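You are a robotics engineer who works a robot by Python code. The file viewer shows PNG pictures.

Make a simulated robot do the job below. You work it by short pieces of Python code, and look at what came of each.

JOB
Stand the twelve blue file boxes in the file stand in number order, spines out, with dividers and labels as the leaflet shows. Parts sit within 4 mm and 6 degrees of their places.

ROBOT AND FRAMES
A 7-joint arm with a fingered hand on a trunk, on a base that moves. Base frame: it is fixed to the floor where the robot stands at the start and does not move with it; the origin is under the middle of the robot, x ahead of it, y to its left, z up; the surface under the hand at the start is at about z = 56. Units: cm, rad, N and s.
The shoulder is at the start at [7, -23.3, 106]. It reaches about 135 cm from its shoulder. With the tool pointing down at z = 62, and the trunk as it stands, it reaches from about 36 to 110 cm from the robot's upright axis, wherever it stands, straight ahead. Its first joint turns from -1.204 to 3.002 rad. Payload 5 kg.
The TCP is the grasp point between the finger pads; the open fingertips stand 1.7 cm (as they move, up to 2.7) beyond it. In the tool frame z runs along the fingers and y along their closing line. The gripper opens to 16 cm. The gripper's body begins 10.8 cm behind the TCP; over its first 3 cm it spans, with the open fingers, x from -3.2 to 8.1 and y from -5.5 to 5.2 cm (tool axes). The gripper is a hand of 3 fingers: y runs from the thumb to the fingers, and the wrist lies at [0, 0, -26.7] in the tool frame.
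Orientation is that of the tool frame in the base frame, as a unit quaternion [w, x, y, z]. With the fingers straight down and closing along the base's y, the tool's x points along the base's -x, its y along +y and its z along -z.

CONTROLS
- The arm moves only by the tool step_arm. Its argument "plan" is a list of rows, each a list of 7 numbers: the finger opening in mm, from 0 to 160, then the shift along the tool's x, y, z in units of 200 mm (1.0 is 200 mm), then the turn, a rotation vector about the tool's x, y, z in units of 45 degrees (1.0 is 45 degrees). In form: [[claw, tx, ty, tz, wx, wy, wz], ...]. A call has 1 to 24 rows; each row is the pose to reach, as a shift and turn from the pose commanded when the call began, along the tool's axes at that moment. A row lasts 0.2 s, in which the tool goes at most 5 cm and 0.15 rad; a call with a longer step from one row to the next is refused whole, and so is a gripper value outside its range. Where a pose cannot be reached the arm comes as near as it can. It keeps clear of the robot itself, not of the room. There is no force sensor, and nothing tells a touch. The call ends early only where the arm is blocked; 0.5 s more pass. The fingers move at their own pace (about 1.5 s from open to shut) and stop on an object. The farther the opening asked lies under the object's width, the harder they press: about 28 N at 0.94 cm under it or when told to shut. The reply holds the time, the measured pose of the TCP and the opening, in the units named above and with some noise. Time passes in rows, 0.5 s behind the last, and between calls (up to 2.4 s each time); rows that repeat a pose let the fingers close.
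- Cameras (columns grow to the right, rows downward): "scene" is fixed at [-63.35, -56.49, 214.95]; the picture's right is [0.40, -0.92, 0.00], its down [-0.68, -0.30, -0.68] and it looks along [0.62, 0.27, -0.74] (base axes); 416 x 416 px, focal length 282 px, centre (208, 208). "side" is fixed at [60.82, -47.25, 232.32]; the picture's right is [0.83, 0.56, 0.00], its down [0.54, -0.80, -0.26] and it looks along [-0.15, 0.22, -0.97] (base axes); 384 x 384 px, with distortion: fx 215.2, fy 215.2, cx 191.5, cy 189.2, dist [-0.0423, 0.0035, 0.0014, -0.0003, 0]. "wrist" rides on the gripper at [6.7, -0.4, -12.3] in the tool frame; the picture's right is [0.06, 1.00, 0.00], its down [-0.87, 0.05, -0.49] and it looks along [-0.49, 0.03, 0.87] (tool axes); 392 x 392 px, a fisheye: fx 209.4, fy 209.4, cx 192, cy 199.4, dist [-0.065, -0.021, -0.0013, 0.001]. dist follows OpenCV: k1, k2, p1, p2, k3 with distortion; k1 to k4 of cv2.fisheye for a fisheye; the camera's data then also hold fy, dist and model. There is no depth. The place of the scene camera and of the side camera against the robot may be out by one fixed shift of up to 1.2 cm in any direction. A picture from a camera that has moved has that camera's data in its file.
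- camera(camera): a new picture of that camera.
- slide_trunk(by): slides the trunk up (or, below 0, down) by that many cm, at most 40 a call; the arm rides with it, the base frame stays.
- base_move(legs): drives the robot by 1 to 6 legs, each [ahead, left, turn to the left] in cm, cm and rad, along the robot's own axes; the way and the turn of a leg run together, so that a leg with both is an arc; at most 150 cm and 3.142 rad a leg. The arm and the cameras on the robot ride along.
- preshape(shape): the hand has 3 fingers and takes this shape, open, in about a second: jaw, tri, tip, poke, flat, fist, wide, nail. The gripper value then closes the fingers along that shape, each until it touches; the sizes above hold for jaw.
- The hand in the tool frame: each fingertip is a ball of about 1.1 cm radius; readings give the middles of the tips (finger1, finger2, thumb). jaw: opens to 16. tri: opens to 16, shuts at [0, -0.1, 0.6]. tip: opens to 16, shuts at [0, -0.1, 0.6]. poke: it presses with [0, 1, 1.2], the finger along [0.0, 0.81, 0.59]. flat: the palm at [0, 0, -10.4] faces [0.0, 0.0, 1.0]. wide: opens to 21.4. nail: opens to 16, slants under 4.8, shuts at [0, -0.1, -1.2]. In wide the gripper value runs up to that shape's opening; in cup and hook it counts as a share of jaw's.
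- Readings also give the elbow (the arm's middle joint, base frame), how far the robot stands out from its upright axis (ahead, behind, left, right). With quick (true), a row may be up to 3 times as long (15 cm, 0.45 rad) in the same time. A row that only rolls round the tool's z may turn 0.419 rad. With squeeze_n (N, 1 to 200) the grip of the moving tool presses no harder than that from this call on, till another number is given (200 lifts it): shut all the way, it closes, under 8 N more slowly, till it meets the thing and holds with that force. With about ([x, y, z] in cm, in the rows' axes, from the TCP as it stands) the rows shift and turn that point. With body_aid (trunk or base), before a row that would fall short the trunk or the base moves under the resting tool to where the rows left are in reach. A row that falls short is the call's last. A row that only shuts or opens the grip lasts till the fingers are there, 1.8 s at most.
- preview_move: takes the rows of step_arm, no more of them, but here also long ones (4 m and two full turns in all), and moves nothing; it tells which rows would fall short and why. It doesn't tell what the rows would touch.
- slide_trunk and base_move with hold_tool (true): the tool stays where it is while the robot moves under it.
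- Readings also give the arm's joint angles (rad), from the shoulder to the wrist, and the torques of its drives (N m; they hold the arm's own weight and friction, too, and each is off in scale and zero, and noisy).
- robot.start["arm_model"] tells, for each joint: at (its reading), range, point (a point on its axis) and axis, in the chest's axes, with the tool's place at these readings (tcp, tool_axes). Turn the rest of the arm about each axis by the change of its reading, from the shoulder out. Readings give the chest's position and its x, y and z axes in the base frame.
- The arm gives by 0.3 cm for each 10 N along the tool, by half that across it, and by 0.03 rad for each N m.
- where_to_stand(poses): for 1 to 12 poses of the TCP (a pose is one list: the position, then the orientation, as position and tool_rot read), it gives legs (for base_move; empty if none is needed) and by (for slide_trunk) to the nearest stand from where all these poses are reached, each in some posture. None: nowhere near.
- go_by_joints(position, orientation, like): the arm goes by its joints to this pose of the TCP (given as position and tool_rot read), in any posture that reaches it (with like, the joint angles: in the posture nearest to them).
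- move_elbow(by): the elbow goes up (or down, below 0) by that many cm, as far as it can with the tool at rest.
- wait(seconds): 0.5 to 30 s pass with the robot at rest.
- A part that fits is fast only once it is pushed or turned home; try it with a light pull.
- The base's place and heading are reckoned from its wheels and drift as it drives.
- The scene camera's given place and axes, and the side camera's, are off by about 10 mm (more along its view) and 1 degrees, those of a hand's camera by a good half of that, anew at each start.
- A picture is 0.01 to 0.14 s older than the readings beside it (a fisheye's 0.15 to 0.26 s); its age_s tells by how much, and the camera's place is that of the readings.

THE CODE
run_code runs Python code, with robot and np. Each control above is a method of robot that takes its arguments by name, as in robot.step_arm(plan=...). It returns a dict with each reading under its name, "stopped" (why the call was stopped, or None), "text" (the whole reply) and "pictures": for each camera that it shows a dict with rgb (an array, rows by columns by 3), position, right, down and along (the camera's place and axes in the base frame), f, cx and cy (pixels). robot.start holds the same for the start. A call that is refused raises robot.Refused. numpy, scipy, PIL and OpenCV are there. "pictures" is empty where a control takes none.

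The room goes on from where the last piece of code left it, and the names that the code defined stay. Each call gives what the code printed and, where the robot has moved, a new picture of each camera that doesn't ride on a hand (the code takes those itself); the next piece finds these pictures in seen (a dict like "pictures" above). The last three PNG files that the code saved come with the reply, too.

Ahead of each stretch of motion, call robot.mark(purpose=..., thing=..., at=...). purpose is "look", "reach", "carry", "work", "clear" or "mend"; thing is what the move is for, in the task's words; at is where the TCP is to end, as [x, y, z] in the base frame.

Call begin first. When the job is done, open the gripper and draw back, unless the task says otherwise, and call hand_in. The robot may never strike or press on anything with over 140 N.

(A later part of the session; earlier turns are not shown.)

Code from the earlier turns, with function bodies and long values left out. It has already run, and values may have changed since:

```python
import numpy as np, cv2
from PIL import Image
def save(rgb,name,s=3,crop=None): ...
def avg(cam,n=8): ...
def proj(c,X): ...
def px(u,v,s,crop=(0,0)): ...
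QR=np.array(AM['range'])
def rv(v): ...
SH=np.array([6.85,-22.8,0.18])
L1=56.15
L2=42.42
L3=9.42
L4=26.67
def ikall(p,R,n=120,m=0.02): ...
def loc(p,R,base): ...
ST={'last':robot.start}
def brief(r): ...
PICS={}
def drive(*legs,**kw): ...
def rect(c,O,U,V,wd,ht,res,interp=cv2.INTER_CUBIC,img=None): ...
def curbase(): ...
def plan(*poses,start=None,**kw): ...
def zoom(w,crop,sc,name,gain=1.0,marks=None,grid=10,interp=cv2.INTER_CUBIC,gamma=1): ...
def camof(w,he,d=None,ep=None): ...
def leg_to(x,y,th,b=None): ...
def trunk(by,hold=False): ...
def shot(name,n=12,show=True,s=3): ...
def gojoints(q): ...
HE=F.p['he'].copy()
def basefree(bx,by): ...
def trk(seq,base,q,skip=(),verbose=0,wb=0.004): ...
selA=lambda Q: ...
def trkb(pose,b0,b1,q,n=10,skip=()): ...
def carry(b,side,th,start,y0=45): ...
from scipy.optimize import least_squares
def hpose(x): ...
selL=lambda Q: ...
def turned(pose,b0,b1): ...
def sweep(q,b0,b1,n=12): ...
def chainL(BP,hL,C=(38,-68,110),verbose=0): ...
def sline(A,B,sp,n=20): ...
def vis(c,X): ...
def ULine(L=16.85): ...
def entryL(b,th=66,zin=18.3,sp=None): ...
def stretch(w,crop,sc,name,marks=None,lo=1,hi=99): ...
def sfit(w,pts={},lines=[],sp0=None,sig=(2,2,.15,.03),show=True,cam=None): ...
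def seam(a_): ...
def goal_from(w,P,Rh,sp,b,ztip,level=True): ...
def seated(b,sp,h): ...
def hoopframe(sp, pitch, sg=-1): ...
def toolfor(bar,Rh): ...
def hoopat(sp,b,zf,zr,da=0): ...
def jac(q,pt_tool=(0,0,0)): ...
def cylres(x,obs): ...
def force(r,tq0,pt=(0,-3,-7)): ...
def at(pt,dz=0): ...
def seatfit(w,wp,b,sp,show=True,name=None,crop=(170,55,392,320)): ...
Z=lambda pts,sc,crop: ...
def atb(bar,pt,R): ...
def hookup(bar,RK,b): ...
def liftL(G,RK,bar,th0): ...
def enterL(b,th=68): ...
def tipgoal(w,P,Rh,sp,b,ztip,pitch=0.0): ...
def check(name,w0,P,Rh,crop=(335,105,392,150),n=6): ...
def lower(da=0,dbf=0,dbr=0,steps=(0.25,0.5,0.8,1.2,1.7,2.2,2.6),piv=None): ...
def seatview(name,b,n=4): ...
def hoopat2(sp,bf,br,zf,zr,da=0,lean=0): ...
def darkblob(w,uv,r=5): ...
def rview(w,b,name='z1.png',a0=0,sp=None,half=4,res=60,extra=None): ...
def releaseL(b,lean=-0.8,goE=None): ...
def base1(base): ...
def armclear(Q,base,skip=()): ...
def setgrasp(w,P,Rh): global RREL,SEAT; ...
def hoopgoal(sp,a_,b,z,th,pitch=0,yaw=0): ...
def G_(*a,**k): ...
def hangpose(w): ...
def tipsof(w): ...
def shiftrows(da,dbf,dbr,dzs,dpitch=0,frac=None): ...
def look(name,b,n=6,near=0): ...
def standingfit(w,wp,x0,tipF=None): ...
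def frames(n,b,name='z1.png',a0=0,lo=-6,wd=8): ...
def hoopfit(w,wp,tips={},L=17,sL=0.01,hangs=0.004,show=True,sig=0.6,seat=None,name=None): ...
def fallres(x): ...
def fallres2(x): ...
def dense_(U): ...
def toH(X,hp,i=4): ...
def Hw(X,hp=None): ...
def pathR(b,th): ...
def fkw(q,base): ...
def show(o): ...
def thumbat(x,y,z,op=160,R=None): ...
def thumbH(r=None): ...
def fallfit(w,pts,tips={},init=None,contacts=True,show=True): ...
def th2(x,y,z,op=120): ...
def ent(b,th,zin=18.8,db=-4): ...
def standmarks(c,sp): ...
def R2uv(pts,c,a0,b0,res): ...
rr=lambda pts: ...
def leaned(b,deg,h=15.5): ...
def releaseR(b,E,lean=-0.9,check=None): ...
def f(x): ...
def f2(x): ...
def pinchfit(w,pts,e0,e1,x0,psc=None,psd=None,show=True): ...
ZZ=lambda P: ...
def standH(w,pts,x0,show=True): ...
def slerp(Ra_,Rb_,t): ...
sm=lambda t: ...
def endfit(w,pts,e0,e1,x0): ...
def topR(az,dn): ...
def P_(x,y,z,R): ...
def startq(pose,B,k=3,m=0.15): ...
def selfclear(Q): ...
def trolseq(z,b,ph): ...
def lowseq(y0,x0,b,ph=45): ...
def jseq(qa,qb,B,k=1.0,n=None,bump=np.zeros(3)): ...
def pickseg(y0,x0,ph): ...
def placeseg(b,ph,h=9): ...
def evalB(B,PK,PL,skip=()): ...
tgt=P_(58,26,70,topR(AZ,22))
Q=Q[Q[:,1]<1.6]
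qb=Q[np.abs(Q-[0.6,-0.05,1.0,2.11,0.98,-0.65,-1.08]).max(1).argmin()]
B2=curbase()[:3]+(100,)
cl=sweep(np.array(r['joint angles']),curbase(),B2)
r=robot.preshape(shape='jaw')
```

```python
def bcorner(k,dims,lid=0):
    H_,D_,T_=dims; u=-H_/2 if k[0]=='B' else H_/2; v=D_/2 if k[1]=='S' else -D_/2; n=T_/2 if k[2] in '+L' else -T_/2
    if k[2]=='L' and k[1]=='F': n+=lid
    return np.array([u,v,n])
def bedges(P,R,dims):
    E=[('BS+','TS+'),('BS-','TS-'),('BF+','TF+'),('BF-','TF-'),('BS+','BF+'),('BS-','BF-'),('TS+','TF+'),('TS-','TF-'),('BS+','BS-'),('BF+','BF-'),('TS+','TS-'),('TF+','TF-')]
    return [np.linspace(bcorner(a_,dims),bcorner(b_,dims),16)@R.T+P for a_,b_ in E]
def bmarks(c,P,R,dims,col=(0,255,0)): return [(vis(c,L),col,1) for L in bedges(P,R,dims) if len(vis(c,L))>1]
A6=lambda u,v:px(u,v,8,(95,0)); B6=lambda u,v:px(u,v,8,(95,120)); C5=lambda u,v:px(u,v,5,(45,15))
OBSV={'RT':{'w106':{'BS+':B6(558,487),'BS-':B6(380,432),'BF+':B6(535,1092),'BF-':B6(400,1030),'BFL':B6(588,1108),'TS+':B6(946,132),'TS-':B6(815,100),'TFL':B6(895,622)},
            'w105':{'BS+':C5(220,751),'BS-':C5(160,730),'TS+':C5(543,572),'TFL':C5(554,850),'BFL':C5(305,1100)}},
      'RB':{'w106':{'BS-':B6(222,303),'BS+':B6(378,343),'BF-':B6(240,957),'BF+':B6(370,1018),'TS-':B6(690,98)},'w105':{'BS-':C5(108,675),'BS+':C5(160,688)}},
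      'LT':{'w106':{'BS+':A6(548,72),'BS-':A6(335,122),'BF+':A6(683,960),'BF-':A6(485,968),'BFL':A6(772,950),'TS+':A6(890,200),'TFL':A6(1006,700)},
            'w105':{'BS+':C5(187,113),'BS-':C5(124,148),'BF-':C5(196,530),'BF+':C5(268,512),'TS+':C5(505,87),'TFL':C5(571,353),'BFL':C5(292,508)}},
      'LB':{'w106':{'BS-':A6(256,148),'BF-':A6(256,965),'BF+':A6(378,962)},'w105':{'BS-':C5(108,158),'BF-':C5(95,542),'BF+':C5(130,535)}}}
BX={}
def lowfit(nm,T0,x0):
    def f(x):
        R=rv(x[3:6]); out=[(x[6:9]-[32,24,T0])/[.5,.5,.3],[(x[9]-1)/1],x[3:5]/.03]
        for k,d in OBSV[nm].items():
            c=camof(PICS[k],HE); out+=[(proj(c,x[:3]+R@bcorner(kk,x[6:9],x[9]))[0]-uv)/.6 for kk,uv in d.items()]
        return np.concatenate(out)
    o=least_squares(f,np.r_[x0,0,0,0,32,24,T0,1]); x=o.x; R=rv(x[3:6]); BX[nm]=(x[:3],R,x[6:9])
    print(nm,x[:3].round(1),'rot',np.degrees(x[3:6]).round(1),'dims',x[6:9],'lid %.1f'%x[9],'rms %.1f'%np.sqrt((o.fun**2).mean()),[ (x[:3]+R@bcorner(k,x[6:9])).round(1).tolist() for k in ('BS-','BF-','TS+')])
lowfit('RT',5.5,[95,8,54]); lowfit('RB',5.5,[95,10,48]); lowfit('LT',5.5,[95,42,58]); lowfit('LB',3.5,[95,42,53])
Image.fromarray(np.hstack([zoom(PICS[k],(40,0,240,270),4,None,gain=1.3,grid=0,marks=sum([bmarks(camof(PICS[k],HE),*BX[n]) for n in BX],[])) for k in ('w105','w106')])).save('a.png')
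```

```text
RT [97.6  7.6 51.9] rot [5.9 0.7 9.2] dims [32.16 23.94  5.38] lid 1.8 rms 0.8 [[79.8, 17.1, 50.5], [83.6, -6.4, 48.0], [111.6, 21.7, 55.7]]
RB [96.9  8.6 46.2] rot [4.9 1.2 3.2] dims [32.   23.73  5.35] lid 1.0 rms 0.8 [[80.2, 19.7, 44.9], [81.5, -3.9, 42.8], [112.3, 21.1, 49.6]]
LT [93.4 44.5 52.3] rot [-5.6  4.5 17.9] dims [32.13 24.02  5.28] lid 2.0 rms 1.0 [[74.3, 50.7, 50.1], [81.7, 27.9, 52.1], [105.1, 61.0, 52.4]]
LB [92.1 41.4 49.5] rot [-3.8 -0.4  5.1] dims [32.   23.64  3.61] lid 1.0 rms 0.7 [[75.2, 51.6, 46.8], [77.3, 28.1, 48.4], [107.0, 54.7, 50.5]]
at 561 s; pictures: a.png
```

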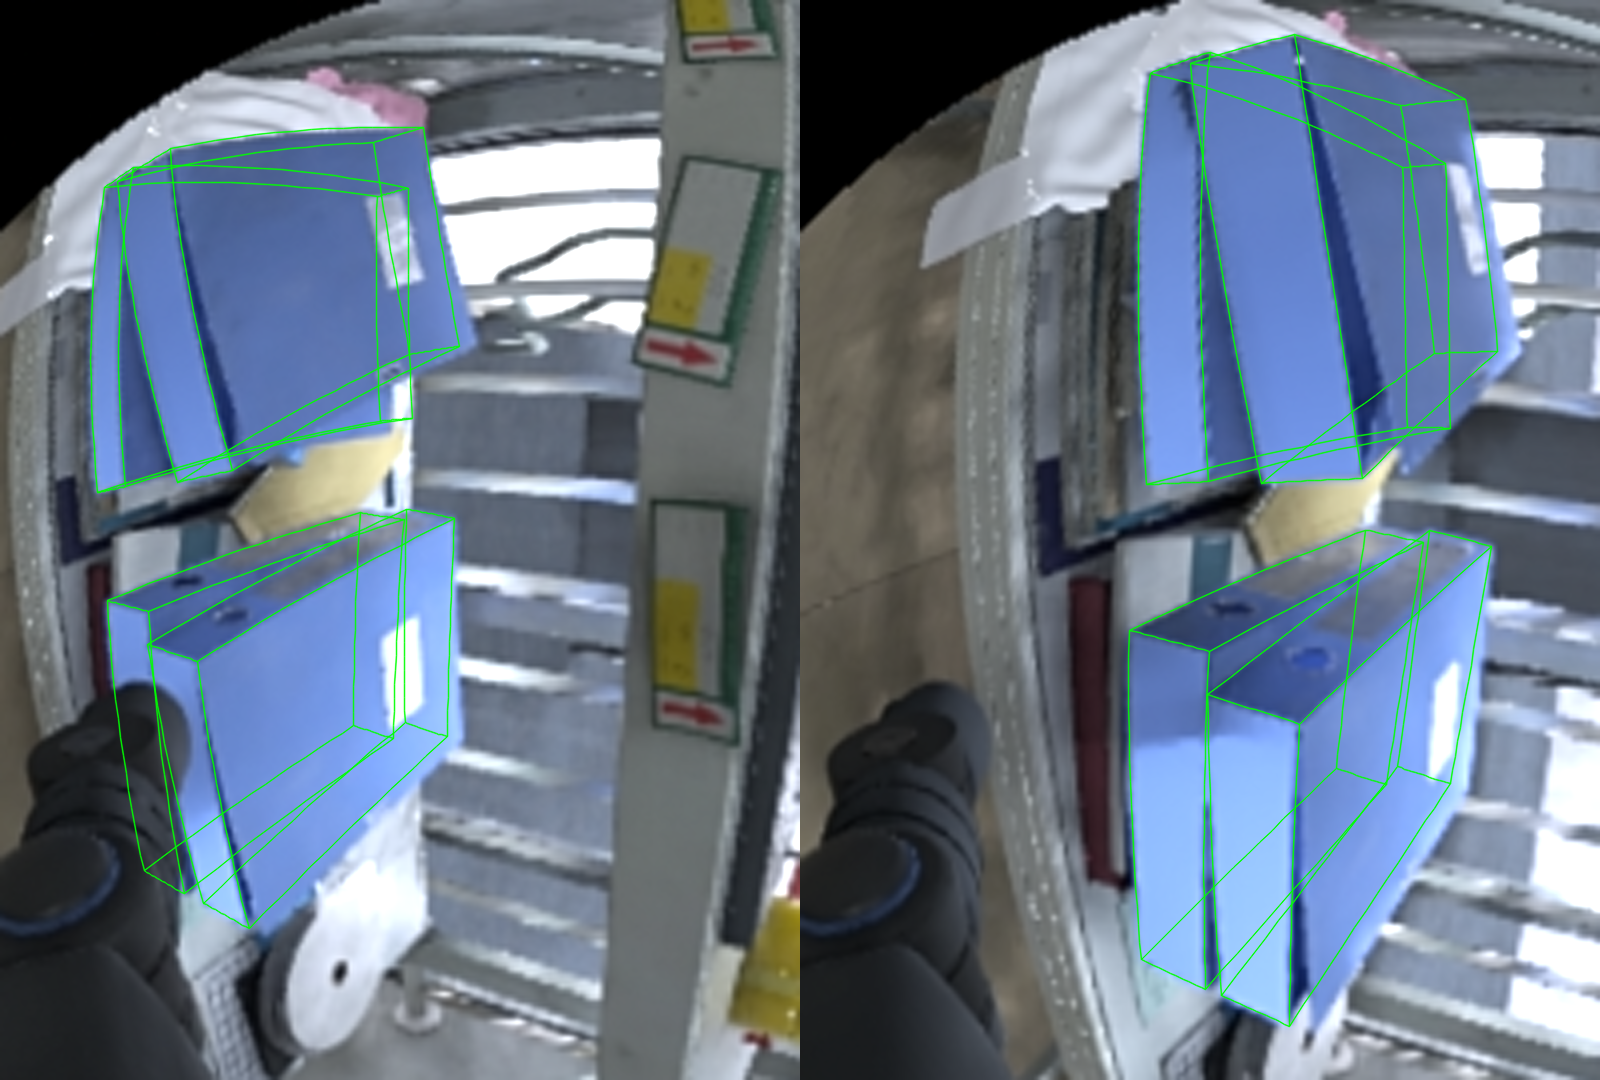

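```python
import inspect
sc=avg('scene',10); sdv=avg('side',10)
save(sc['rgb'],'z1.png',3); save(sdv['rgb'],'z2.png',3)
w=shot('w107'); print(w['tp'])
```

```text
(array([57.91, 25.94, 70.  ]), array([[-0.07,  0.38,  0.92],
       [ 1.  ,  0.02,  0.06],
       [ 0.  ,  0.93, -0.38]]))
at 561 s; pictures: z1.png, z2.png, w107.png
```

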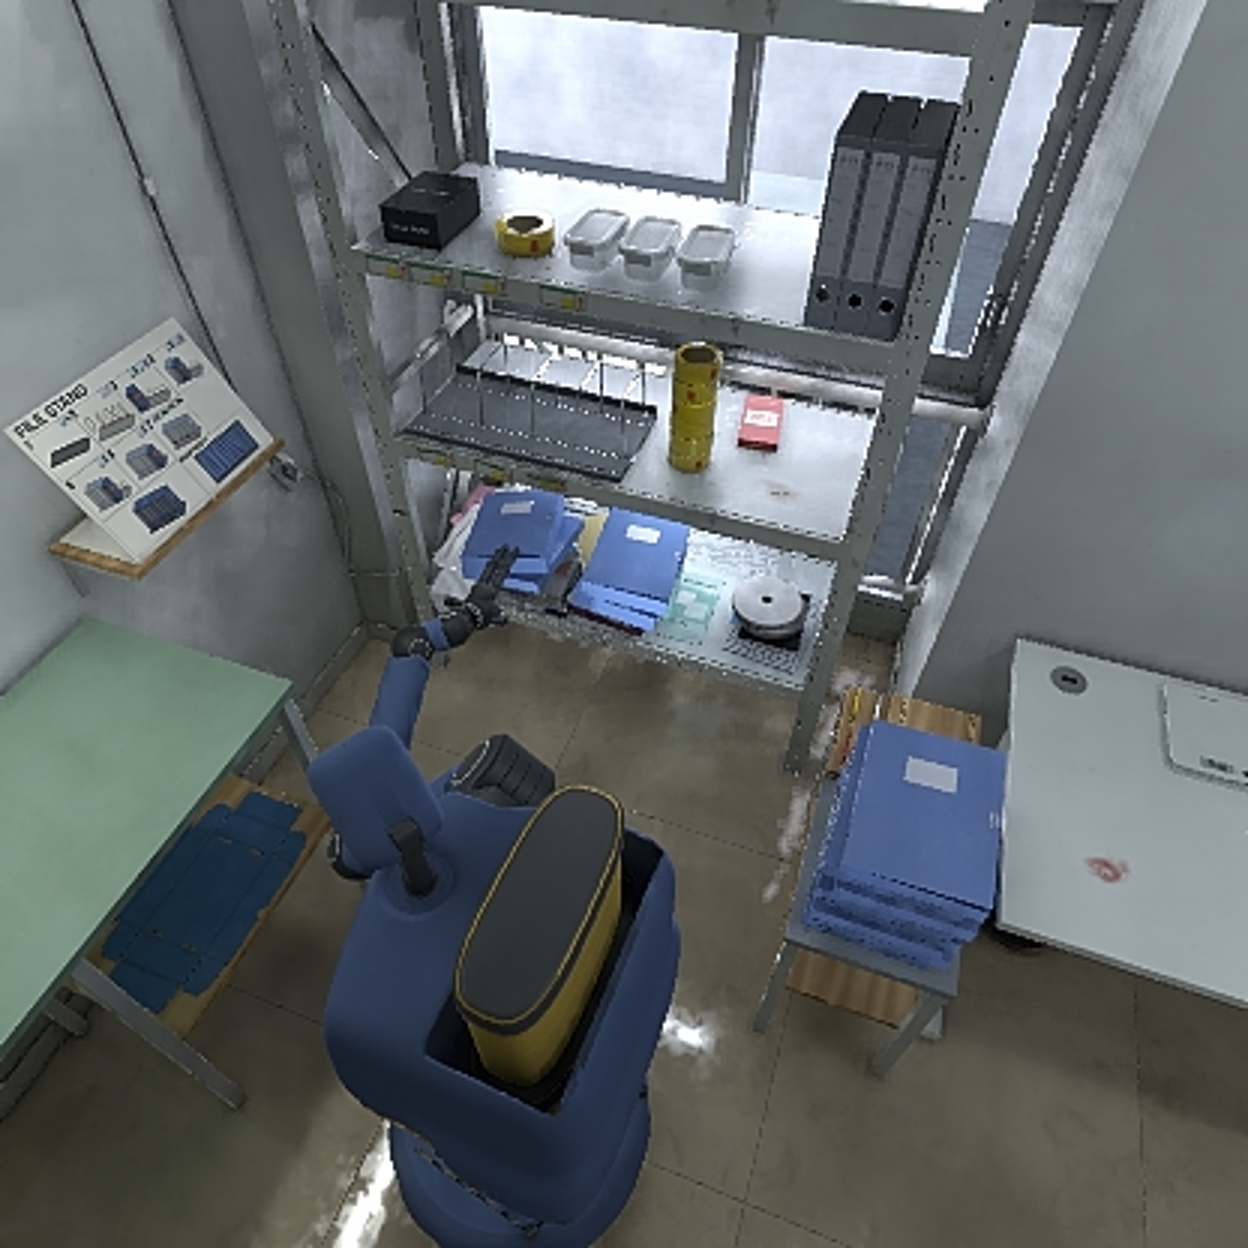

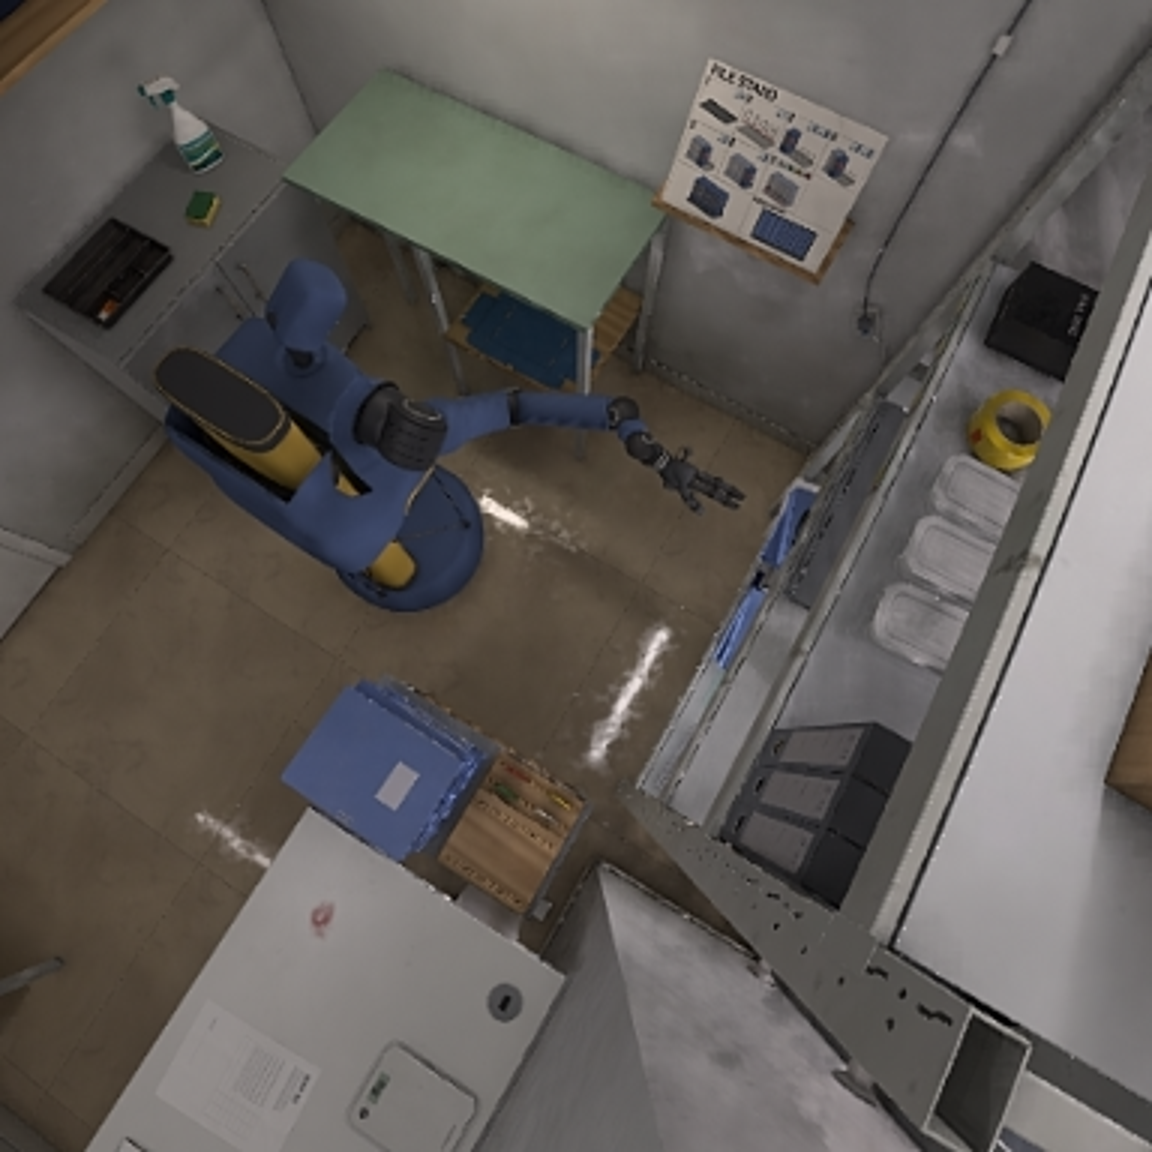

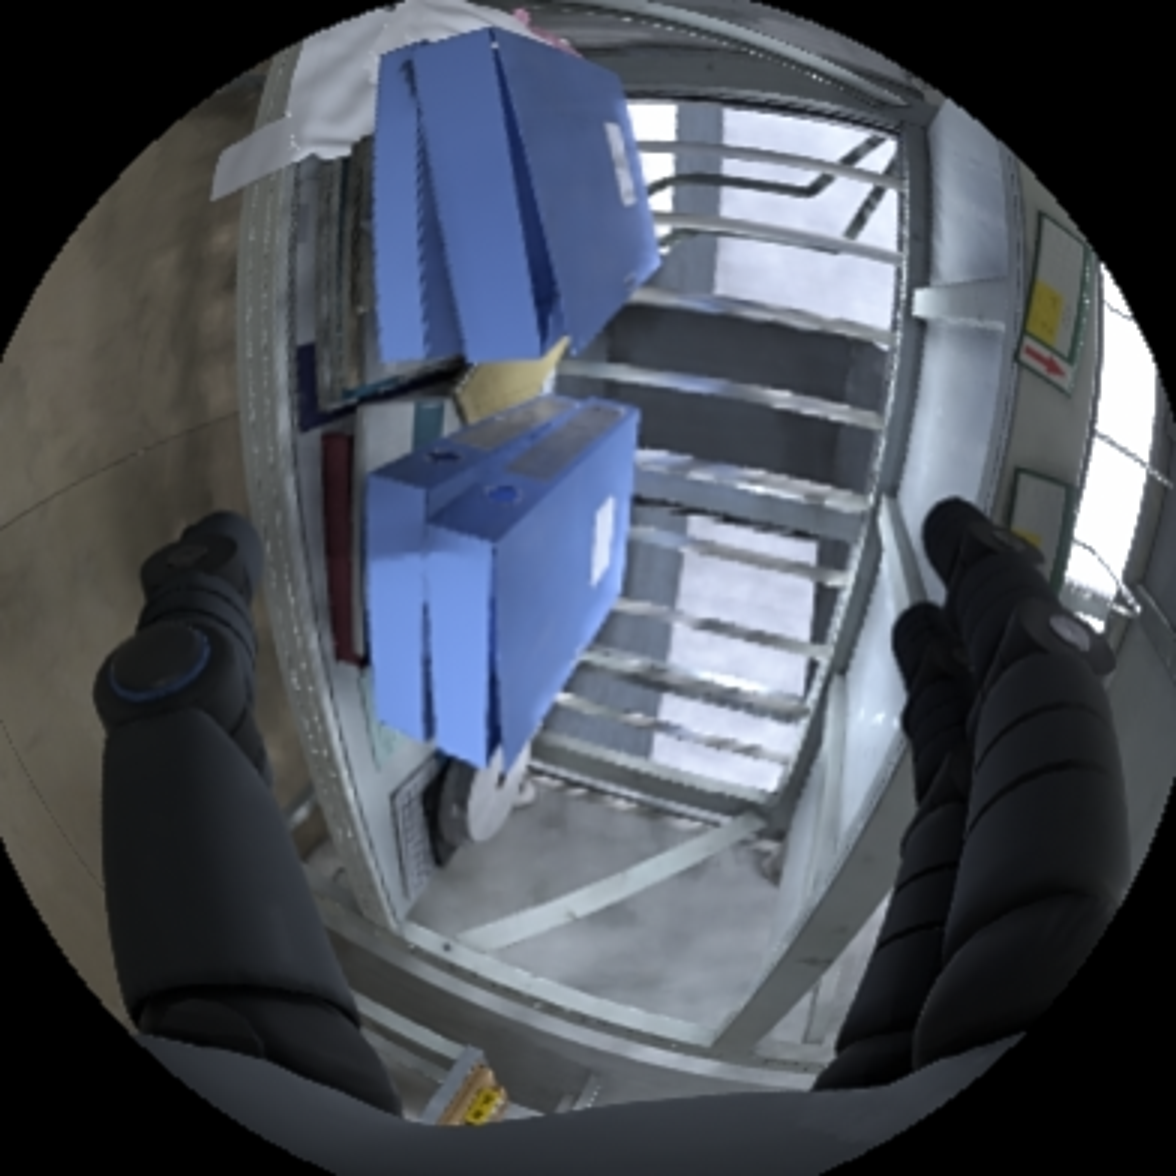

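```python
for k,w_ in PICS.items():
    try:
        p=np.array(w_['position']); a=np.array(w_['along'])
        d=np.array([26,81,118])-p
        if d@a/np.linalg.norm(d)>0.7 and np.linalg.norm(d)<70: print(k,p,np.linalg.norm(d))
    except Exception as e: print(k,e)
w=PICS['w107']; c=camof(w,HE)
im=np.rot90(zoom(w,(100,0,230,270),7,None,grid=0,gain=1.1),1)
Image.fromarray(im).save('z1.png')
print(BX)
```

```text
w2 [ 34.02  36.3  127.26] 46.34822542449711
w3 [ 33.1   62.91 123.03] 20.073838696173688
w75 [ 48.01  42.2  119.54] 44.634646856449976
w104 [ 60.57  25.18 119.26] 65.6699695446861
{'RT': (array([97.62,  7.64, 51.87]), array([[ 0.99, -0.16,  0.02],
       [ 0.16,  0.98, -0.1 ],
       [-0.  ,  0.1 ,  0.99]]), array([32.16, 23.94,  5.38])), 'RB': (array([96.87,  8.58, 46.23]), array([[ 1.  , -0.05,  0.02],
       [ 0.06,  0.99, -0.09],
       [-0.02,  0.09,  1.  ]]), array([32.  , 23.73,  5.35])), 'LT': (array([93.41, 44.47, 52.26]), array([[ 0.95, -0.31,  0.06],
       [ 0.3 ,  0.95,  0.11],
       [-0.09, -0.08,  0.99]]), array([32.13, 24.02,  5.28])), 'LB': (array([92.14, 41.38, 49.49]), array([[ 1.  , -0.09, -0.01],
       [ 0.09,  0.99,  0.07],
       [ 0.  , -0.07,  1.  ]]), array([32.  , 23.64,  3.61]))}
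at 561 s; pictures: z1.png
```

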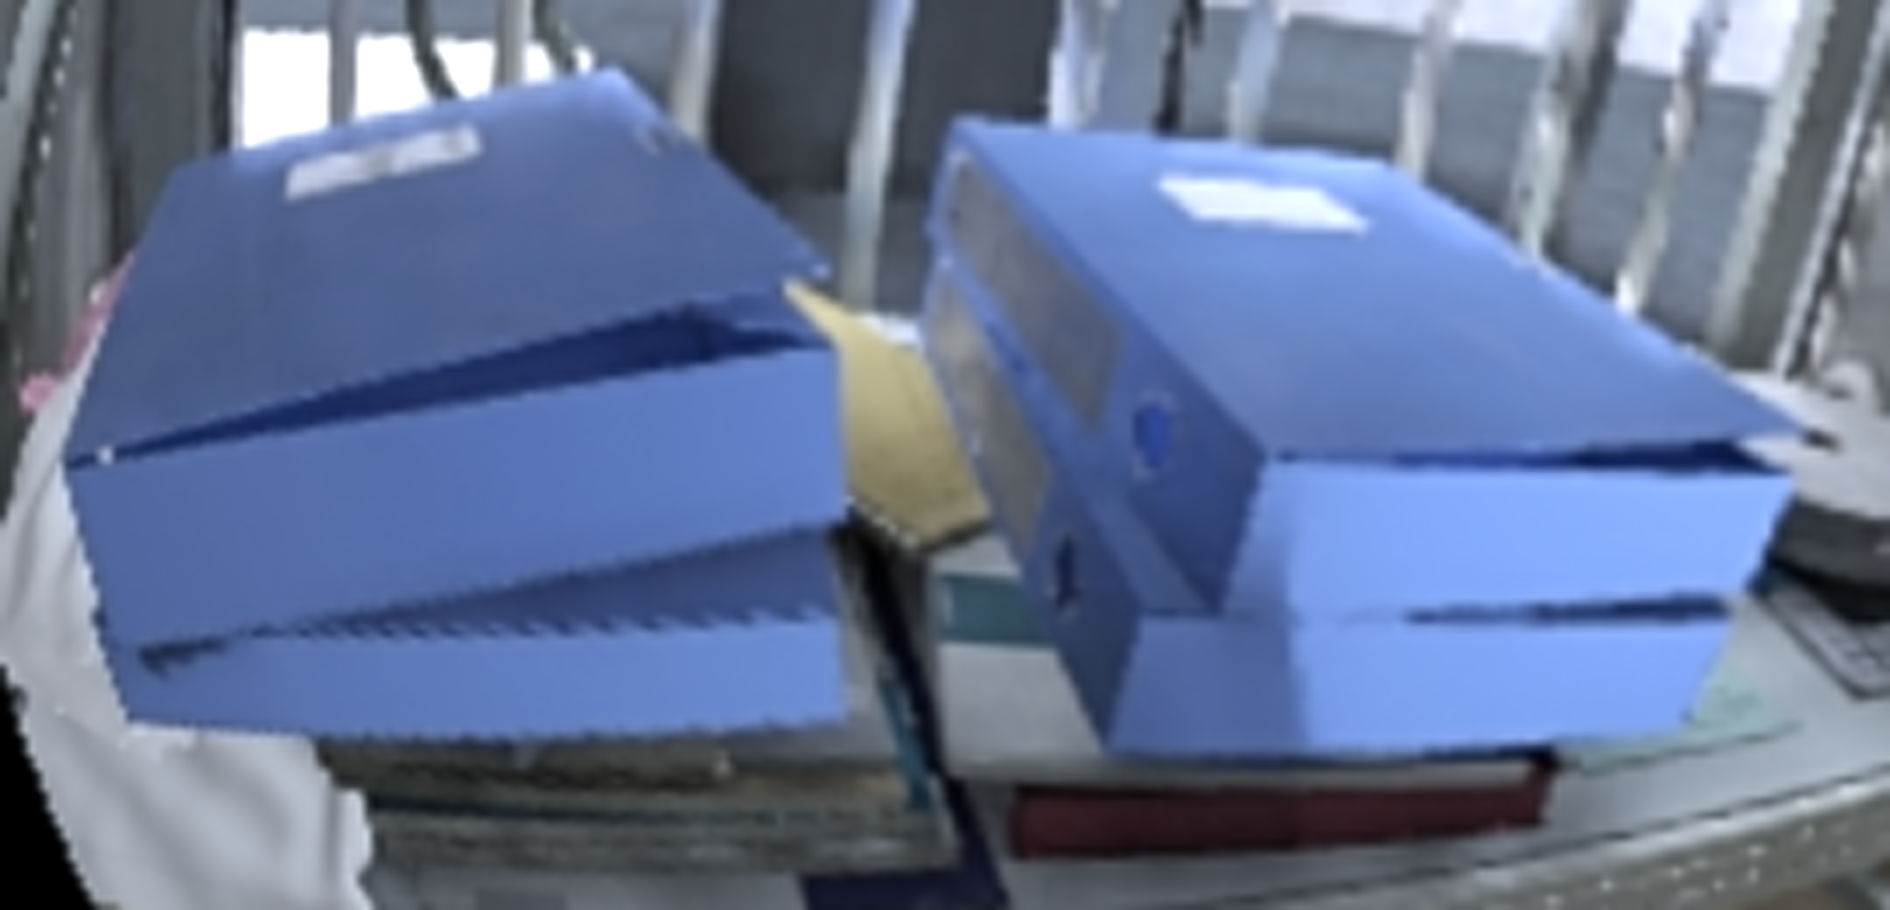

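```python
save(PICS['w3']['rgb'],'z1.png',4)
```

```text
at 561 s; pictures: z1.png
```

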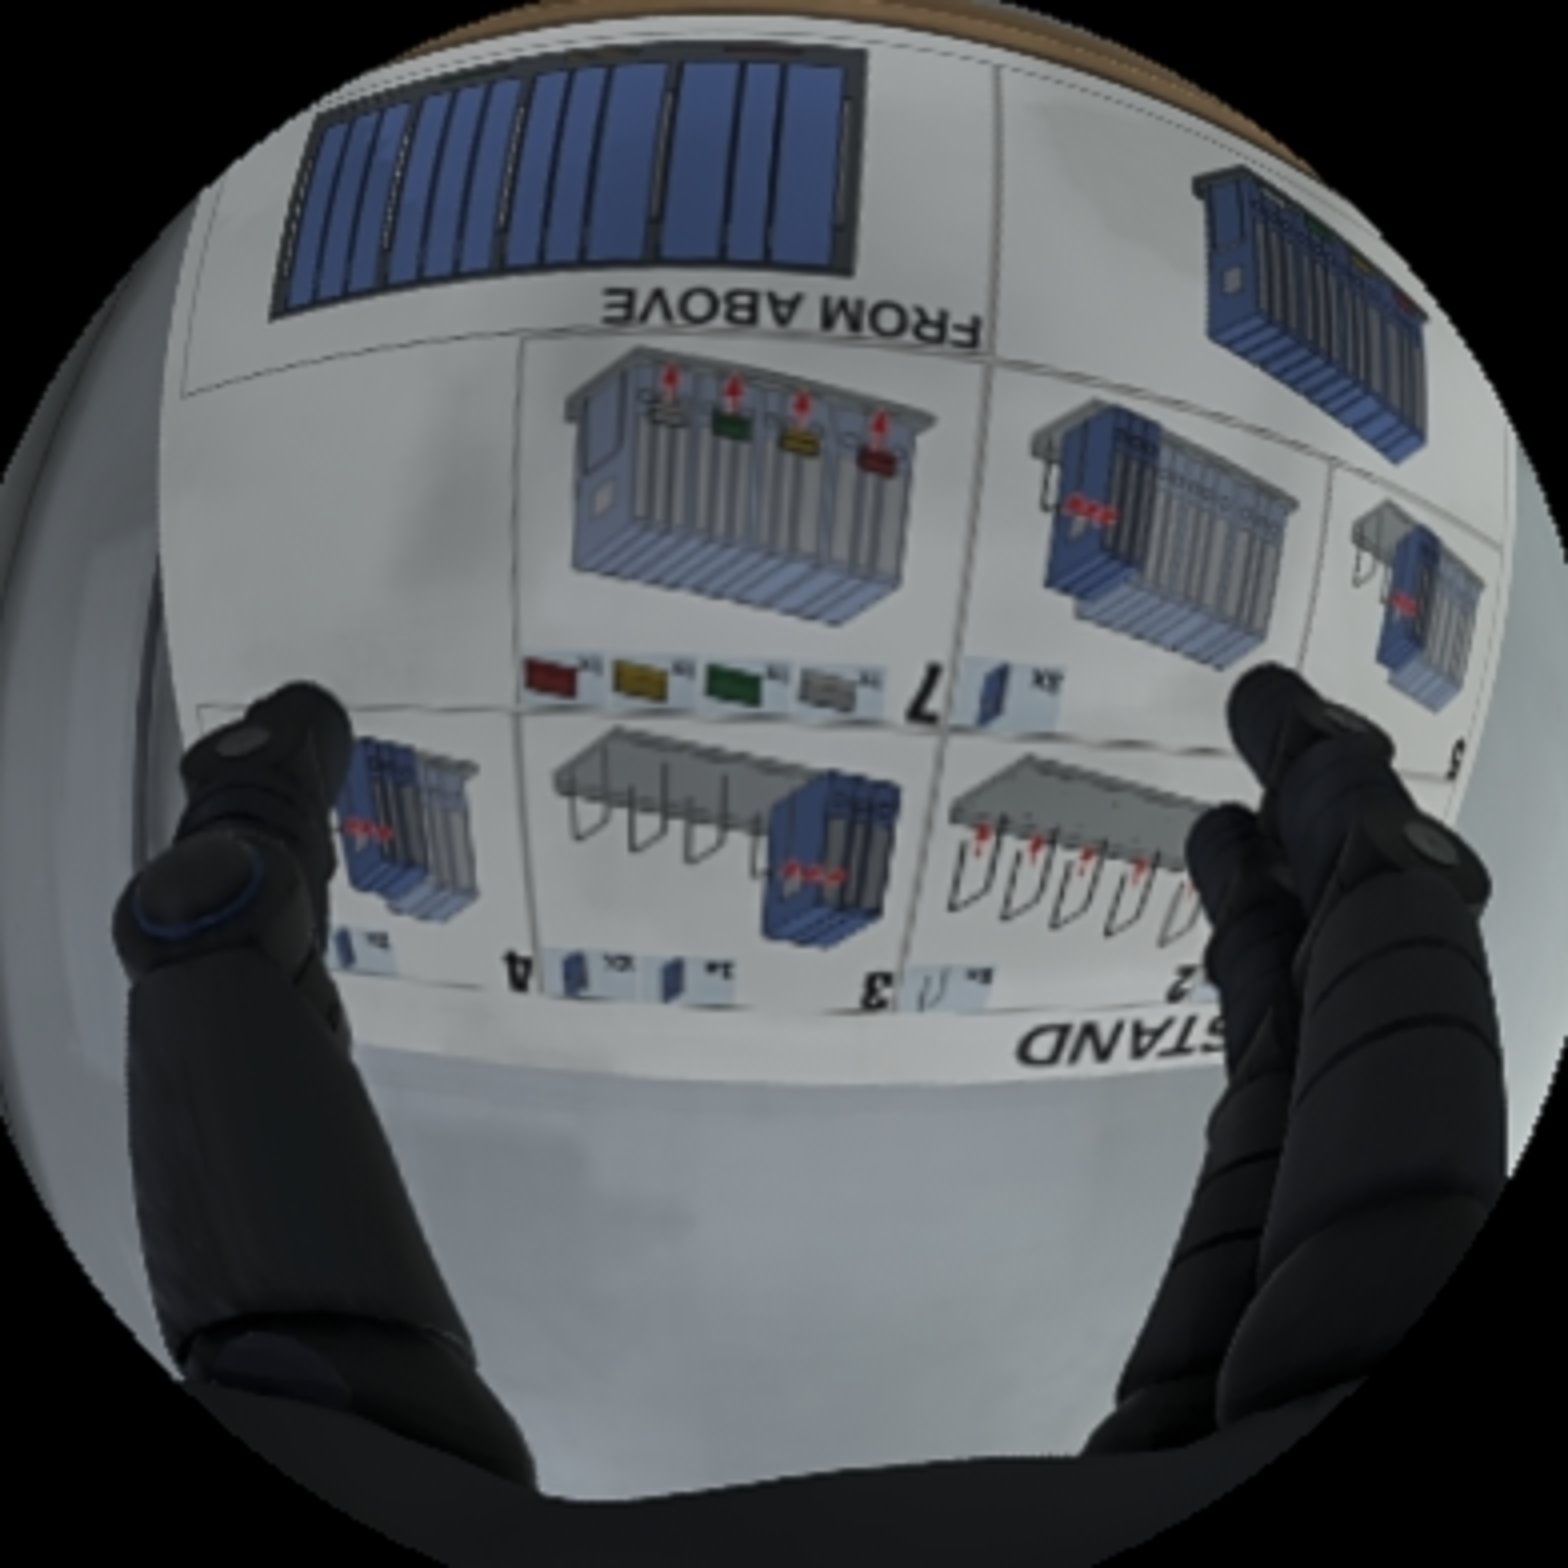

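```python
print(QR,L1,L2,L3,L4,SH)
print(curbase()); print({k:v for k,v in ST['last'].items() if k not in('pictures','text')})
```

```text
[[-1.15  2.97]
 [-0.4   2.57]
 [-2.57  2.57]
 [ 0.03  2.51]
 [-1.47  1.47]
 [-2.01  2.01]
 [-3.    3.  ]] 56.15 42.42 9.42 26.67 [  6.85 -22.8    0.18]
(np.float64(-30.14), np.float64(-19.99), np.float64(1.593), 100.2)
{'stopped': None, 'time_s': 560.8, 'position': [57.89, 26.02, 70.0], 'tool_rot': [0.38, 0.568, 0.606, 0.407], 'opening': 16.0, 'shape': 'jaw', 'fingertips': [[1.52, 9.05, 0.67], [-1.53, 9.11, 0.72], [0.03, -9.35, 0.51]], 'joint angles': [0.665, -0.098, 1.066, 2.143, 0.908, -0.632, -1.136], 'joint torques': [36.0, 10.83, -12.78, 10.39, -2.75, 0.81, 0.13], 'elbow': [-9.95, 23.57, 56.95], 'trunk travel left (down, up)': [-39.0, 55.0], 'robot x, y, heading': [-30.14, -19.99, 1.593], 'stands out': [55.5, 28.0, 28.0, 94.4], 'chest position': [-29.47, -19.64, 100.2], 'chest axes': [[-0.0252, 0.9997, -0.0033], [-0.9997, -0.0252, 0.0036], [0.0035, 0.0034, 1.0]]}
at 561 s; pictures: none, as the robot has not moved
```

```python
import time, itertools
def bestq(seq,B,skip=(),k=3):
    best=None; mid=len(seq)//2
    for q in startq(seq[mid],B,k=k,m=.1):
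        o0=trk(seq[:mid+1][::-1],B,q,skip)
        if not o0['ok']: continue
        o1=trk(seq,B,o0['q'],skip)
        if not o1['ok']: continue
        sc=selfclear(o1['Q']).min(); s_=min(o1['m'],.35)*10+min(o1['cl'][0],4)+min(sc,3)
        if best is None or s_>best[0]: best=(round(s_,2),o1['m'],o1['cl'],round(sc),o1['Q'][0],o1['Q'][-1])
    return best
def lpick(azg):
    W=[P_(76,46,54,topR(azg+5,33)),P_(61,44,54,topR(azg+5,33)),P_(63,46,52,topR(azg,0)),P_(71.5,44,52,topR(azg,0)),P_(50,40,57,topR(azg,0))]
    return [W[0]]+plan(*W[1:],start=W[0],v=10,w=.28,ease=(False,False))
t0=time.time(); res=[]
for bx,by,th in itertools.product((-35,-20,-5,10),(-25,-10,5),(0.4,0.8,1.2,1.6,2.0)):
    if basefree(bx,by)<2: continue
    pk=[(bestq(lpick(-13),(bx,by,th,z),k=2),z) for z in (70,85,100,115)]; pk=[p for p in pk if p[0]]
    if not pk: continue
    pk=max(pk,key=lambda p:p[0][0])
    if pk[0][0]<5: continue
    pl=[(bestq(placeseg(-3.25,45),(bx,by,th,z),k=2),z) for z in (85,100,115,130)]; pl=[p for p in pl if p[0]]
    if not pl: res.append((0,bx,by,th,pk,None)); continue
    pl=max(pl,key=lambda p:p[0][0]); res.append((min(pk[0][0],pl[0][0]),bx,by,th,pk,pl))
    if time.time()-t0>200: print('cut',bx,by,th); break
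res.sort(key=lambda r:-r[0])
for r in res[:12]: print(r[:4],'\n    pick',r[4],'\n    place',r[5])
print(time.time()-t0)
```

```text
(7.6, -5, -25, 1.6) 
    pick ((7.6, 0.06, (4.4, 'green', 7), 10, array([ 0.78, -0.08,  0.88,  1.45,  1.19, -0.18, -0.65]), array([ 0.44, -0.35,  0.47,  1.59,  1.35,  0.44, -0.36])), 100) 
    place ((7.9, 0.49, (1.4, 'sh1', 3), 30, array([0.76, 0.09, 0.19, 1.7 , 0.74, 0.36, 0.61]), array([0.85, 0.32, 0.39, 1.4 , 0.61, 0.35, 0.86])), 85)
(7.5, -20, -25, 1.2) 
    pick ((7.5, 0.05, (4.0, 'green', 7), 15, array([ 0.97, -0.12,  0.67,  0.89,  1.11, -0.12, -0.44]), array([ 0.55, -0.35,  0.23,  1.25,  1.32,  0.37, -0.26])), 100) 
    place ((7.5, 0.31, (1.4, 'sh1', 3), 33, array([ 0.95, -0.09,  0.01,  1.29,  0.74,  0.44,  0.85]), array([1.2 , 0.1 , 0.22, 0.76, 0.6 , 0.62, 1.06])), 85)
(7.4, -35, -25, 1.6) 
    pick ((7.4, 0.04, (12.3, 'postL', 0), 41, array([ 0.6 ,  0.9 , -0.54,  0.64, -0.07, -1.14,  1.76]), array([ 0.69,  0.98, -1.39,  1.19,  0.18, -1.97,  2.13])), 115) 
    place ((7.9, 0.52, (1.4, 'sh1', 3), 34, array([0.85, 0.15, 0.85, 1.32, 0.11, 0.59, 0.7 ]), array([1.09, 0.6 , 0.86, 0.55, 0.01, 0.87, 0.77])), 100)
(7.4, 10, -25, 2.0) 
    pick ((7.4, 0.04, (4.1, 'green', 1), 14, array([ 0.93,  0.01,  1.14,  1.91,  1.23, -0.09, -1.07]), array([ 0.54, -0.36,  0.69,  2.01,  1.29,  0.55, -0.72])), 85) 
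    place ((7.9, 0.54, (1.4, 'sh1', 3), 28, array([0.66, 0.14, 0.5 , 1.96, 0.63, 0.36, 0.39]), array([0.66, 0.39, 0.77, 1.76, 0.51, 0.26, 0.66])), 85)
(7.2, -35, -25, 2.0) 
    pick ((7.4, 0.04, (12.3, 'postL', 0), 41, array([-0.21,  0.97,  0.45,  0.76,  0.08, -1.11,  1.55]), array([-0.26,  1.19, -0.51,  1.29,  0.43, -1.96,  2.01])), 115) 
    place ((7.2, 0.36, (0.7, 'green', 0), 32, array([0.58, 0.4 , 1.31, 1.3 , 0.08, 0.69, 0.86]), array([0.62, 0.97, 1.35, 0.4 , 0.02, 1.03, 0.94])), 115)
(7.1, -20, -10, 0.8) 
    pick ((7.4, 0.04, (4.0, 'green', 7), 5, array([ 0.78, -0.25,  0.02,  1.01,  1.25, -0.49, -0.32]), array([ 0.33, -0.36, -0.34,  1.38,  1.42,  0.18, -0.27])), 100) 
    place ((7.1, 0.27, (1.4, 'sh1', 3), 31, array([ 0.93, -0.13, -0.57,  1.39,  1.08,  0.15,  1.05]), array([ 1.14, -0.07, -0.35,  0.86,  0.91,  0.31,  1.38])), 85)
(7.0, -35, -10, 2.0) 
    pick ((7.0, 0.0, (12.3, 'postL', 0), 35, array([-0.58,  0.78,  0.78,  1.12,  0.17, -1.17,  1.42]), array([-0.81,  1.13, -0.03,  1.57,  0.17, -2.01,  2.34])), 115) 
    place ((7.8, 0.34, (1.4, 'sh1', 3), 43, array([-0.28,  0.92,  0.93,  1.72,  1.13, -0.23,  1.3 ]), array([-0.22,  1.08,  1.08,  1.11,  0.86,  0.  ,  1.69])), 85)
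(6.6, -35, 5, 2.0) 
    pick ((6.6, 0.15, (2.1, 'green', 7), 4, array([-0.2 ,  0.49,  1.38,  1.49,  0.86, -1.03, -0.09]), array([-0.28,  0.08,  1.  ,  1.94,  1.32, -0.34, -0.19])), 100) 
    place ((7.9, 0.4, (1.4, 'sh1', 3), 29, array([-0.45,  0.57,  1.07,  1.92,  1.07, -0.08,  1.42]), array([-0.43,  0.79,  1.26,  1.33,  0.86,  0.07,  1.78])), 100)
(np.float64(6.23), -20, -10, 1.2) 
    pick ((np.float64(6.23), 0.11, (2.8, 'green', 7), 2, array([ 0.7 , -0.11,  0.54,  1.36,  1.17, -0.39, -0.59]), array([ 0.27, -0.29,  0.12,  1.66,  1.29,  0.23, -0.39])), 100) 
    place ((7.9, 0.49, (1.4, 'sh1', 3), 30, array([ 0.76,  0.09, -0.11,  1.7 ,  0.85,  0.17,  0.82]), array([0.92, 0.25, 0.07, 1.28, 0.69, 0.25, 1.12])), 85)
(5.8, -35, -10, 0.8) 
    pick ((6.3, 0.12, (2.1, 'green', 7), 16, array([ 1.1 , -0.15,  0.18,  0.72,  1.16, -0.49, -0.37]), array([ 0.56, -0.27, -0.24,  1.43,  1.35, -0.01, -0.47])), 85) 
    place ((5.8, 0.14, (1.4, 'sh1', 3), 32, array([ 0.97, -0.19, -0.19,  1.19,  0.73,  0.34,  1.06]), array([ 1.48, -0.07,  0.47,  0.18,  0.18,  0.94,  0.86])), 85)
(np.float64(5.7), -35, 5, 0.8) 
    pick ((np.float64(5.7), 0.21, (0.7, 'green', 7), 3, array([ 0.76, -0.09,  0.22,  1.09,  1.02, -0.56, -0.4 ]), array([ 0.26, -0.16, -0.17,  1.59,  1.22, -0.  , -0.33])), 100) 
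    place ((7.9, 0.48, (1.4, 'sh1', 3), 32, array([ 0.84,  0.08, -0.36,  1.57,  0.86,  0.05,  1.12]), array([ 1.1 ,  0.13, -0.21,  0.95,  0.7 ,  0.28,  1.43])), 85)
(0, -35, -10, 0.4) 
    pick ((7.0, 0.0, (12.3, 'postL', 0), 38, array([ 1.43, -0.23, -0.97,  0.46, -0.08, -1.29,  1.3 ]), array([ 1.5 ,  0.03, -1.73,  1.41,  0.07, -2.  ,  1.69])), 70) 
    place None
8.5541410446167
at 561 s; pictures: none, as the robot has not moved
```

```python
def mk(W): return [W[0]]+plan(*W[1:],start=W[0],v=10,w=.28,ease=(False,False))
def lpick(azg,z=52):
    return mk([P_(75,48,z,topR(azg+15,28)),P_(63,41,z,topR(azg+15,28)),P_(64,45,z,topR(azg,0)),P_(73,43,z,topR(azg,0)),P_(66,33,z+8,topR(azg+8,0)),P_(48,18,z+14,topR(azg+22,0))])
def rpick(azg,z=52):
    return mk([P_(80,14,z,topR(azg+20,28)),P_(67,10,z,topR(azg+20,28)),P_(67,15,z,topR(azg,0)),P_(76,11,z,topR(azg,0)),P_(68,8,z+8,topR(azg+12,0)),P_(50,8,z+14,topR(azg+30,0))])
def bz(seq,b3,zs):
    pk=[(bestq(seq,(*b3,z),k=2),z) for z in zs]; pk=[p for p in pk if p[0]]
    return max(pk,key=lambda p:p[0][0]) if pk else ((0,),0)
t0=time.time(); res=[]
for b3 in itertools.product((-45,-35,-25,-15,-5),(-30,-20,-10,0,8),(0.4,0.8,1.2,1.6,2.0,2.4)):
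    if basefree(*b3[:2])<2: continue
    pk=bz(lpick(-10),b3,(70,85,100,115))
    if pk[0][0]<6.5: continue
    pr=bz(rpick(-25,49),b3,(70,85,100,115)); pl=bz(placeseg(-3.25,40,10.5),b3,(85,100,115))
    res.append((min(pk[0][0],pl[0][0]+1.5,pr[0][0]),b3,pk,pr,pl))
res.sort(key=lambda r:-r[0])
for r in res[:10]: print(r[:2],'\n    L',r[2],'\n    R',r[3],'\n    place',r[4])
print(time.time()-t0)
```

```text
(10.5, (-45, 8, 0.8)) 
    L ((10.5, 0.39, (7.3, 'green', 4), 13, array([ 0.69,  0.16,  0.03,  1.02,  0.6 , -0.68,  0.  ]), array([-0.15,  0.33,  0.15,  2.12,  0.54, -0.55,  0.08])), 100) 
    R ((10.5, 0.42, (13.6, 'sh0', 0), 6, array([ 0.53,  0.18,  0.58,  1.26,  0.42, -0.65, -0.26]), array([-0.17,  0.15,  0.41,  2.09,  0.36, -0.47,  0.05])), 100) 
    place ((9.0, 0.52, (2.5, 'sh1', 3), 34, array([ 0.9 ,  0.12, -0.24,  1.48,  0.77, -0.04,  1.18]), array([ 1.23,  0.16, -0.11,  0.72,  0.6 ,  0.3 ,  1.47])), 85)
(10.5, (-35, 8, 0.8)) 
    L ((10.5, 0.36, (9.2, 'green', 4), 9, array([ 0.52,  0.06,  0.05,  1.04,  0.63, -0.5 ,  0.03]), array([-0.33,  0.31, -0.06,  2.03,  0.74, -0.26,  0.14])), 115) 
    R ((10.5, 0.42, (13.6, 'sh0', 0), 4, array([ 0.26,  0.2 ,  0.38,  1.28,  0.43, -0.56,  0.07]), array([-0.37,  0.12,  0.23,  1.99,  0.54, -0.16,  0.12])), 115) 
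    place ((9.0, 0.48, (2.5, 'sh1', 3), 32, array([ 0.83,  0.08, -0.33,  1.67,  0.88, -0.09,  1.04]), array([ 1.06,  0.16, -0.19,  1.1 ,  0.69,  0.1 ,  1.38])), 85)
(10.0, (-35, 0, 0.8)) 
    L ((10.0, 0.3, (10.8, 'green', 3), 8, array([ 0.67, -0.02,  0.05,  1.11,  0.79, -0.61, -0.2 ]), array([-0.13,  0.24, -0.11,  2.21,  0.83, -0.5 , -0.19])), 100) 
    R ((10.1, 0.31, (13.6, 'sh0', 0), 5, array([ 0.4 ,  0.12,  0.36,  1.45,  0.64, -0.73, -0.23]), array([-0.22,  0.15,  0.1 ,  2.2 ,  0.71, -0.44, -0.14])), 100) 
    place ((9.0, 0.38, (2.5, 'sh1', 3), 32, array([ 0.9 , -0.02, -0.34,  1.48,  0.88,  0.02,  1.06]), array([ 1.18,  0.05, -0.16,  0.84,  0.7 ,  0.25,  1.38])), 85)
(9.6, (-45, 0, 0.8)) 
    L ((10.0, 0.3, (9.5, 'green', 3), 16, array([ 0.9 ,  0.04,  0.11,  0.98,  0.77, -0.69, -0.3 ]), array([ 0.15,  0.3 ,  0.04,  2.21,  0.74, -0.81, -0.26])), 85) 
    R ((10.5, 0.46, (13.6, 'sh0', 0), 8, array([ 0.57,  0.19,  0.43,  1.17,  0.52, -0.63, -0.19]), array([-0.09,  0.19,  0.21,  2.04,  0.57, -0.47, -0.04])), 100) 
    place ((8.1, 0.26, (2.5, 'sh1', 3), 35, array([ 0.98,  0.  , -0.22,  1.29,  0.76,  0.09,  1.17]), array([1.45, 0.04, 0.27, 0.3 , 0.38, 0.68, 1.16])), 85)
(9.5, (-45, -10, 1.2)) 
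    L ((9.6, 0.26, (6.1, 'green', 3), 8, array([ 0.91,  0.21,  0.58,  1.04,  0.8 , -0.55, -0.55]), array([ 0.13,  0.12,  0.55,  2.25,  0.61, -0.77, -0.42])), 85) 
    R ((9.5, 0.25, (13.6, 'sh0', 0), 4, array([ 0.73,  0.26,  0.97,  1.41,  0.69, -0.67, -0.75]), array([ 0.14,  0.01,  0.79,  2.26,  0.43, -0.71, -0.39])), 85) 
    place ((8.0, 0.49, (1.5, 'green', 0), 36, array([0.96, 0.09, 0.34, 1.37, 0.45, 0.23, 0.88]), array([1.33, 0.37, 0.44, 0.53, 0.29, 0.6 , 1.02])), 85)
(9.4, (-45, 8, 1.6)) 
    L ((9.4, 0.24, (13.4, 'green', 4), 16, array([-0.12,  0.62,  0.86,  1.39,  0.36, -0.92,  0.43]), array([-0.92,  0.15,  0.9 ,  2.19,  0.66, -0.51,  0.56])), 100) 
    R ((9.4, 0.24, (13.6, 'sh0', 0), 14, array([-0.57,  0.54,  1.2 ,  1.39,  0.05, -0.81,  0.84]), array([-0.91,  0.06,  0.98,  2.1 ,  0.63, -0.46,  0.61])), 100) 
    place ((8.4, 0.29, (2.5, 'sh1', 3), 33, array([-0.11,  0.69,  0.44,  1.65,  1.17, -0.02,  1.6 ]), array([0.19, 0.87, 0.47, 0.97, 0.95, 0.17, 1.96])), 115)
(8.9, (-25, 8, 0.4)) 
    L ((8.9, 0.19, (14.1, 'green', 3), 9, array([ 0.58, -0.17, -0.47,  1.22,  0.88, -0.74, -0.12]), array([ 0.03,  0.41, -0.73,  2.27,  1.08, -0.5 , -0.21])), 100) 
    R ((np.float64(9.04), 0.25, (13.6, 'sh0', 0), 3, array([ 0.35,  0.05, -0.14,  1.55,  0.71, -0.8 , -0.15]), array([-0.17,  0.33, -0.43,  2.26,  0.88, -0.42, -0.15])), 100) 
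    place ((7.8, 0.23, (2.5, 'sh1', 3), 32, array([ 1.  , -0.16, -0.92,  1.52,  1.22, -0.2 ,  1.17]), array([ 1.18, -0.17, -0.73,  0.94,  0.97, -0.05,  1.6 ])), 85)
(8.7, (-35, -30, 2.0)) 
    L ((8.7, 0.33, (2.4, 'green', 3), 10, array([ 0.82,  0.65,  1.65,  0.97,  0.52, -0.13, -0.83]), array([ 0.39, -0.07,  1.66,  2.15,  0.13, -0.42, -0.44])), 100) 
    R ((9.0, 0.2, (4.4, 'green', 2), 22, array([ 0.81,  0.72,  1.84,  1.51,  0.55, -0.49, -1.15]), array([ 0.57,  0.1 ,  1.81,  2.32,  0.07, -0.66, -0.62])), 85) 
    place ((8.2, 0.27, (2.5, 'sh1', 3), 43, array([ 0.25,  0.91,  0.45,  1.22,  1.2 , -0.02,  1.45]), array([0.88, 1.09, 0.61, 0.35, 0.74, 0.65, 1.55])), 100)
(np.float64(8.55), (-45, 0, 1.2)) 
    L ((np.float64(8.55), 0.34, (4.0, 'green', 4), 1, array([ 0.66,  0.22,  0.67,  1.13,  0.61, -0.55, -0.37]), array([-0.17,  0.04,  0.71,  2.18,  0.33, -0.52, -0.02])), 100) 
    R ((9.0, 0.2, (12.2, 'green', 2), 3, array([ 0.65,  0.3 ,  1.06,  1.5 ,  0.6 , -0.79, -0.73]), array([-0.02,  0.06,  0.96,  2.31,  0.21, -0.78, -0.09])), 85) 
    place ((8.7, 0.63, (2.2, 'green', 0), 35, array([0.82, 0.23, 0.26, 1.58, 0.55, 0.03, 0.98]), array([1.11, 0.42, 0.35, 0.92, 0.38, 0.32, 1.17])), 85)
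(8.5, (-45, 8, 1.2)) 
    L ((8.5, 0.3, (2.5, 'green', 4), 3, array([ 0.55,  0.23,  0.72,  1.28,  0.55, -0.64, -0.35]), array([-0.32,  0.08,  0.81,  2.21,  0.24, -0.51,  0.17])), 100) 
    R ((8.9, 0.19, (13.6, 'sh0', 0), 9, array([ 0.4 ,  0.42,  1.01,  1.55,  0.46, -0.95, -0.4 ]), array([-0.3 ,  0.17,  1.02,  2.33,  0.15, -0.77,  0.24])), 85) 
    place ((8.4, 0.71, (1.9, 'green', 0), 34, array([ 0.72,  0.31,  0.27,  1.73,  0.57, -0.09,  1.03]), array([0.97, 0.49, 0.35, 1.12, 0.39, 0.18, 1.25])), 85)
50.0226526260376
at 561 s; pictures: none, as the robot has not moved
```

```python
tg=np.array([39,-62,80.]); out=[]
for k,w_ in PICS.items():
    try:
        c=camof(w_,HE); d=tg-np.array(c['position']); D=np.linalg.norm(d); ang=np.degrees(np.arccos(d@np.array(c['along'])/D))
        if ang<60 and D<60 and d[1]<0: out.append((round(-d[1]/D/D*209,1),k,round(D),round(ang),np.round(c['position'])))
    except Exception as e: pass
out.sort(key=lambda o:-o[0]); 
for o in out[:8]: print(o)
def spineview(w,P,R,dims,res=25,u0=-17,u1=17,dn=4):
    c=camof(w,HE); O=P+R@np.array([u1,dims[1]/2,dn]); 
    im=rect(dict(c,rgb=w['rgb']),O,-R[:,2],-R[:,0],2*dn,u1-u0,res)
    lo,hi=np.percentile(im,[1,99.5]); return np.clip((im-lo)/(hi-lo)*255,0,255).astype(np.uint8)[:,::-1]
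ims=[spineview(PICS['w107'],*BX[k]) for k in ('RT','RB')]
Image.fromarray(np.hstack(ims)).save('z1.png')
w_=PICS[out[0][1]]; uv=proj(camof(w_,HE),tg)[0].astype(int); print(uv)
zoom(w_,(max(0,uv[0]-60),max(0,uv[1]-60),min(392,uv[0]+60),min(392,uv[1]+60)),9,'z2.png',gain=1.5);
```

```text
(np.float64(5.8), 'w7', 31, 16, array([ 45., -34.,  94.]))
(np.float64(3.9), 'w8', 35, 37, array([ 58., -39.,  99.]))
(np.float64(2.2), 'w65', 43, 36, array([ 50., -42., 117.]))
(np.float64(0.8), 'w53', 40, 50, array([ 50., -56., 118.]))
(np.float64(0.6), 'w30', 38, 53, array([ 49., -58., 117.]))
(np.float64(0.5), 'w45', 38, 56, array([ 46., -59., 117.]))
[135 182]
at 561 s; pictures: z1.png, z2.png
```

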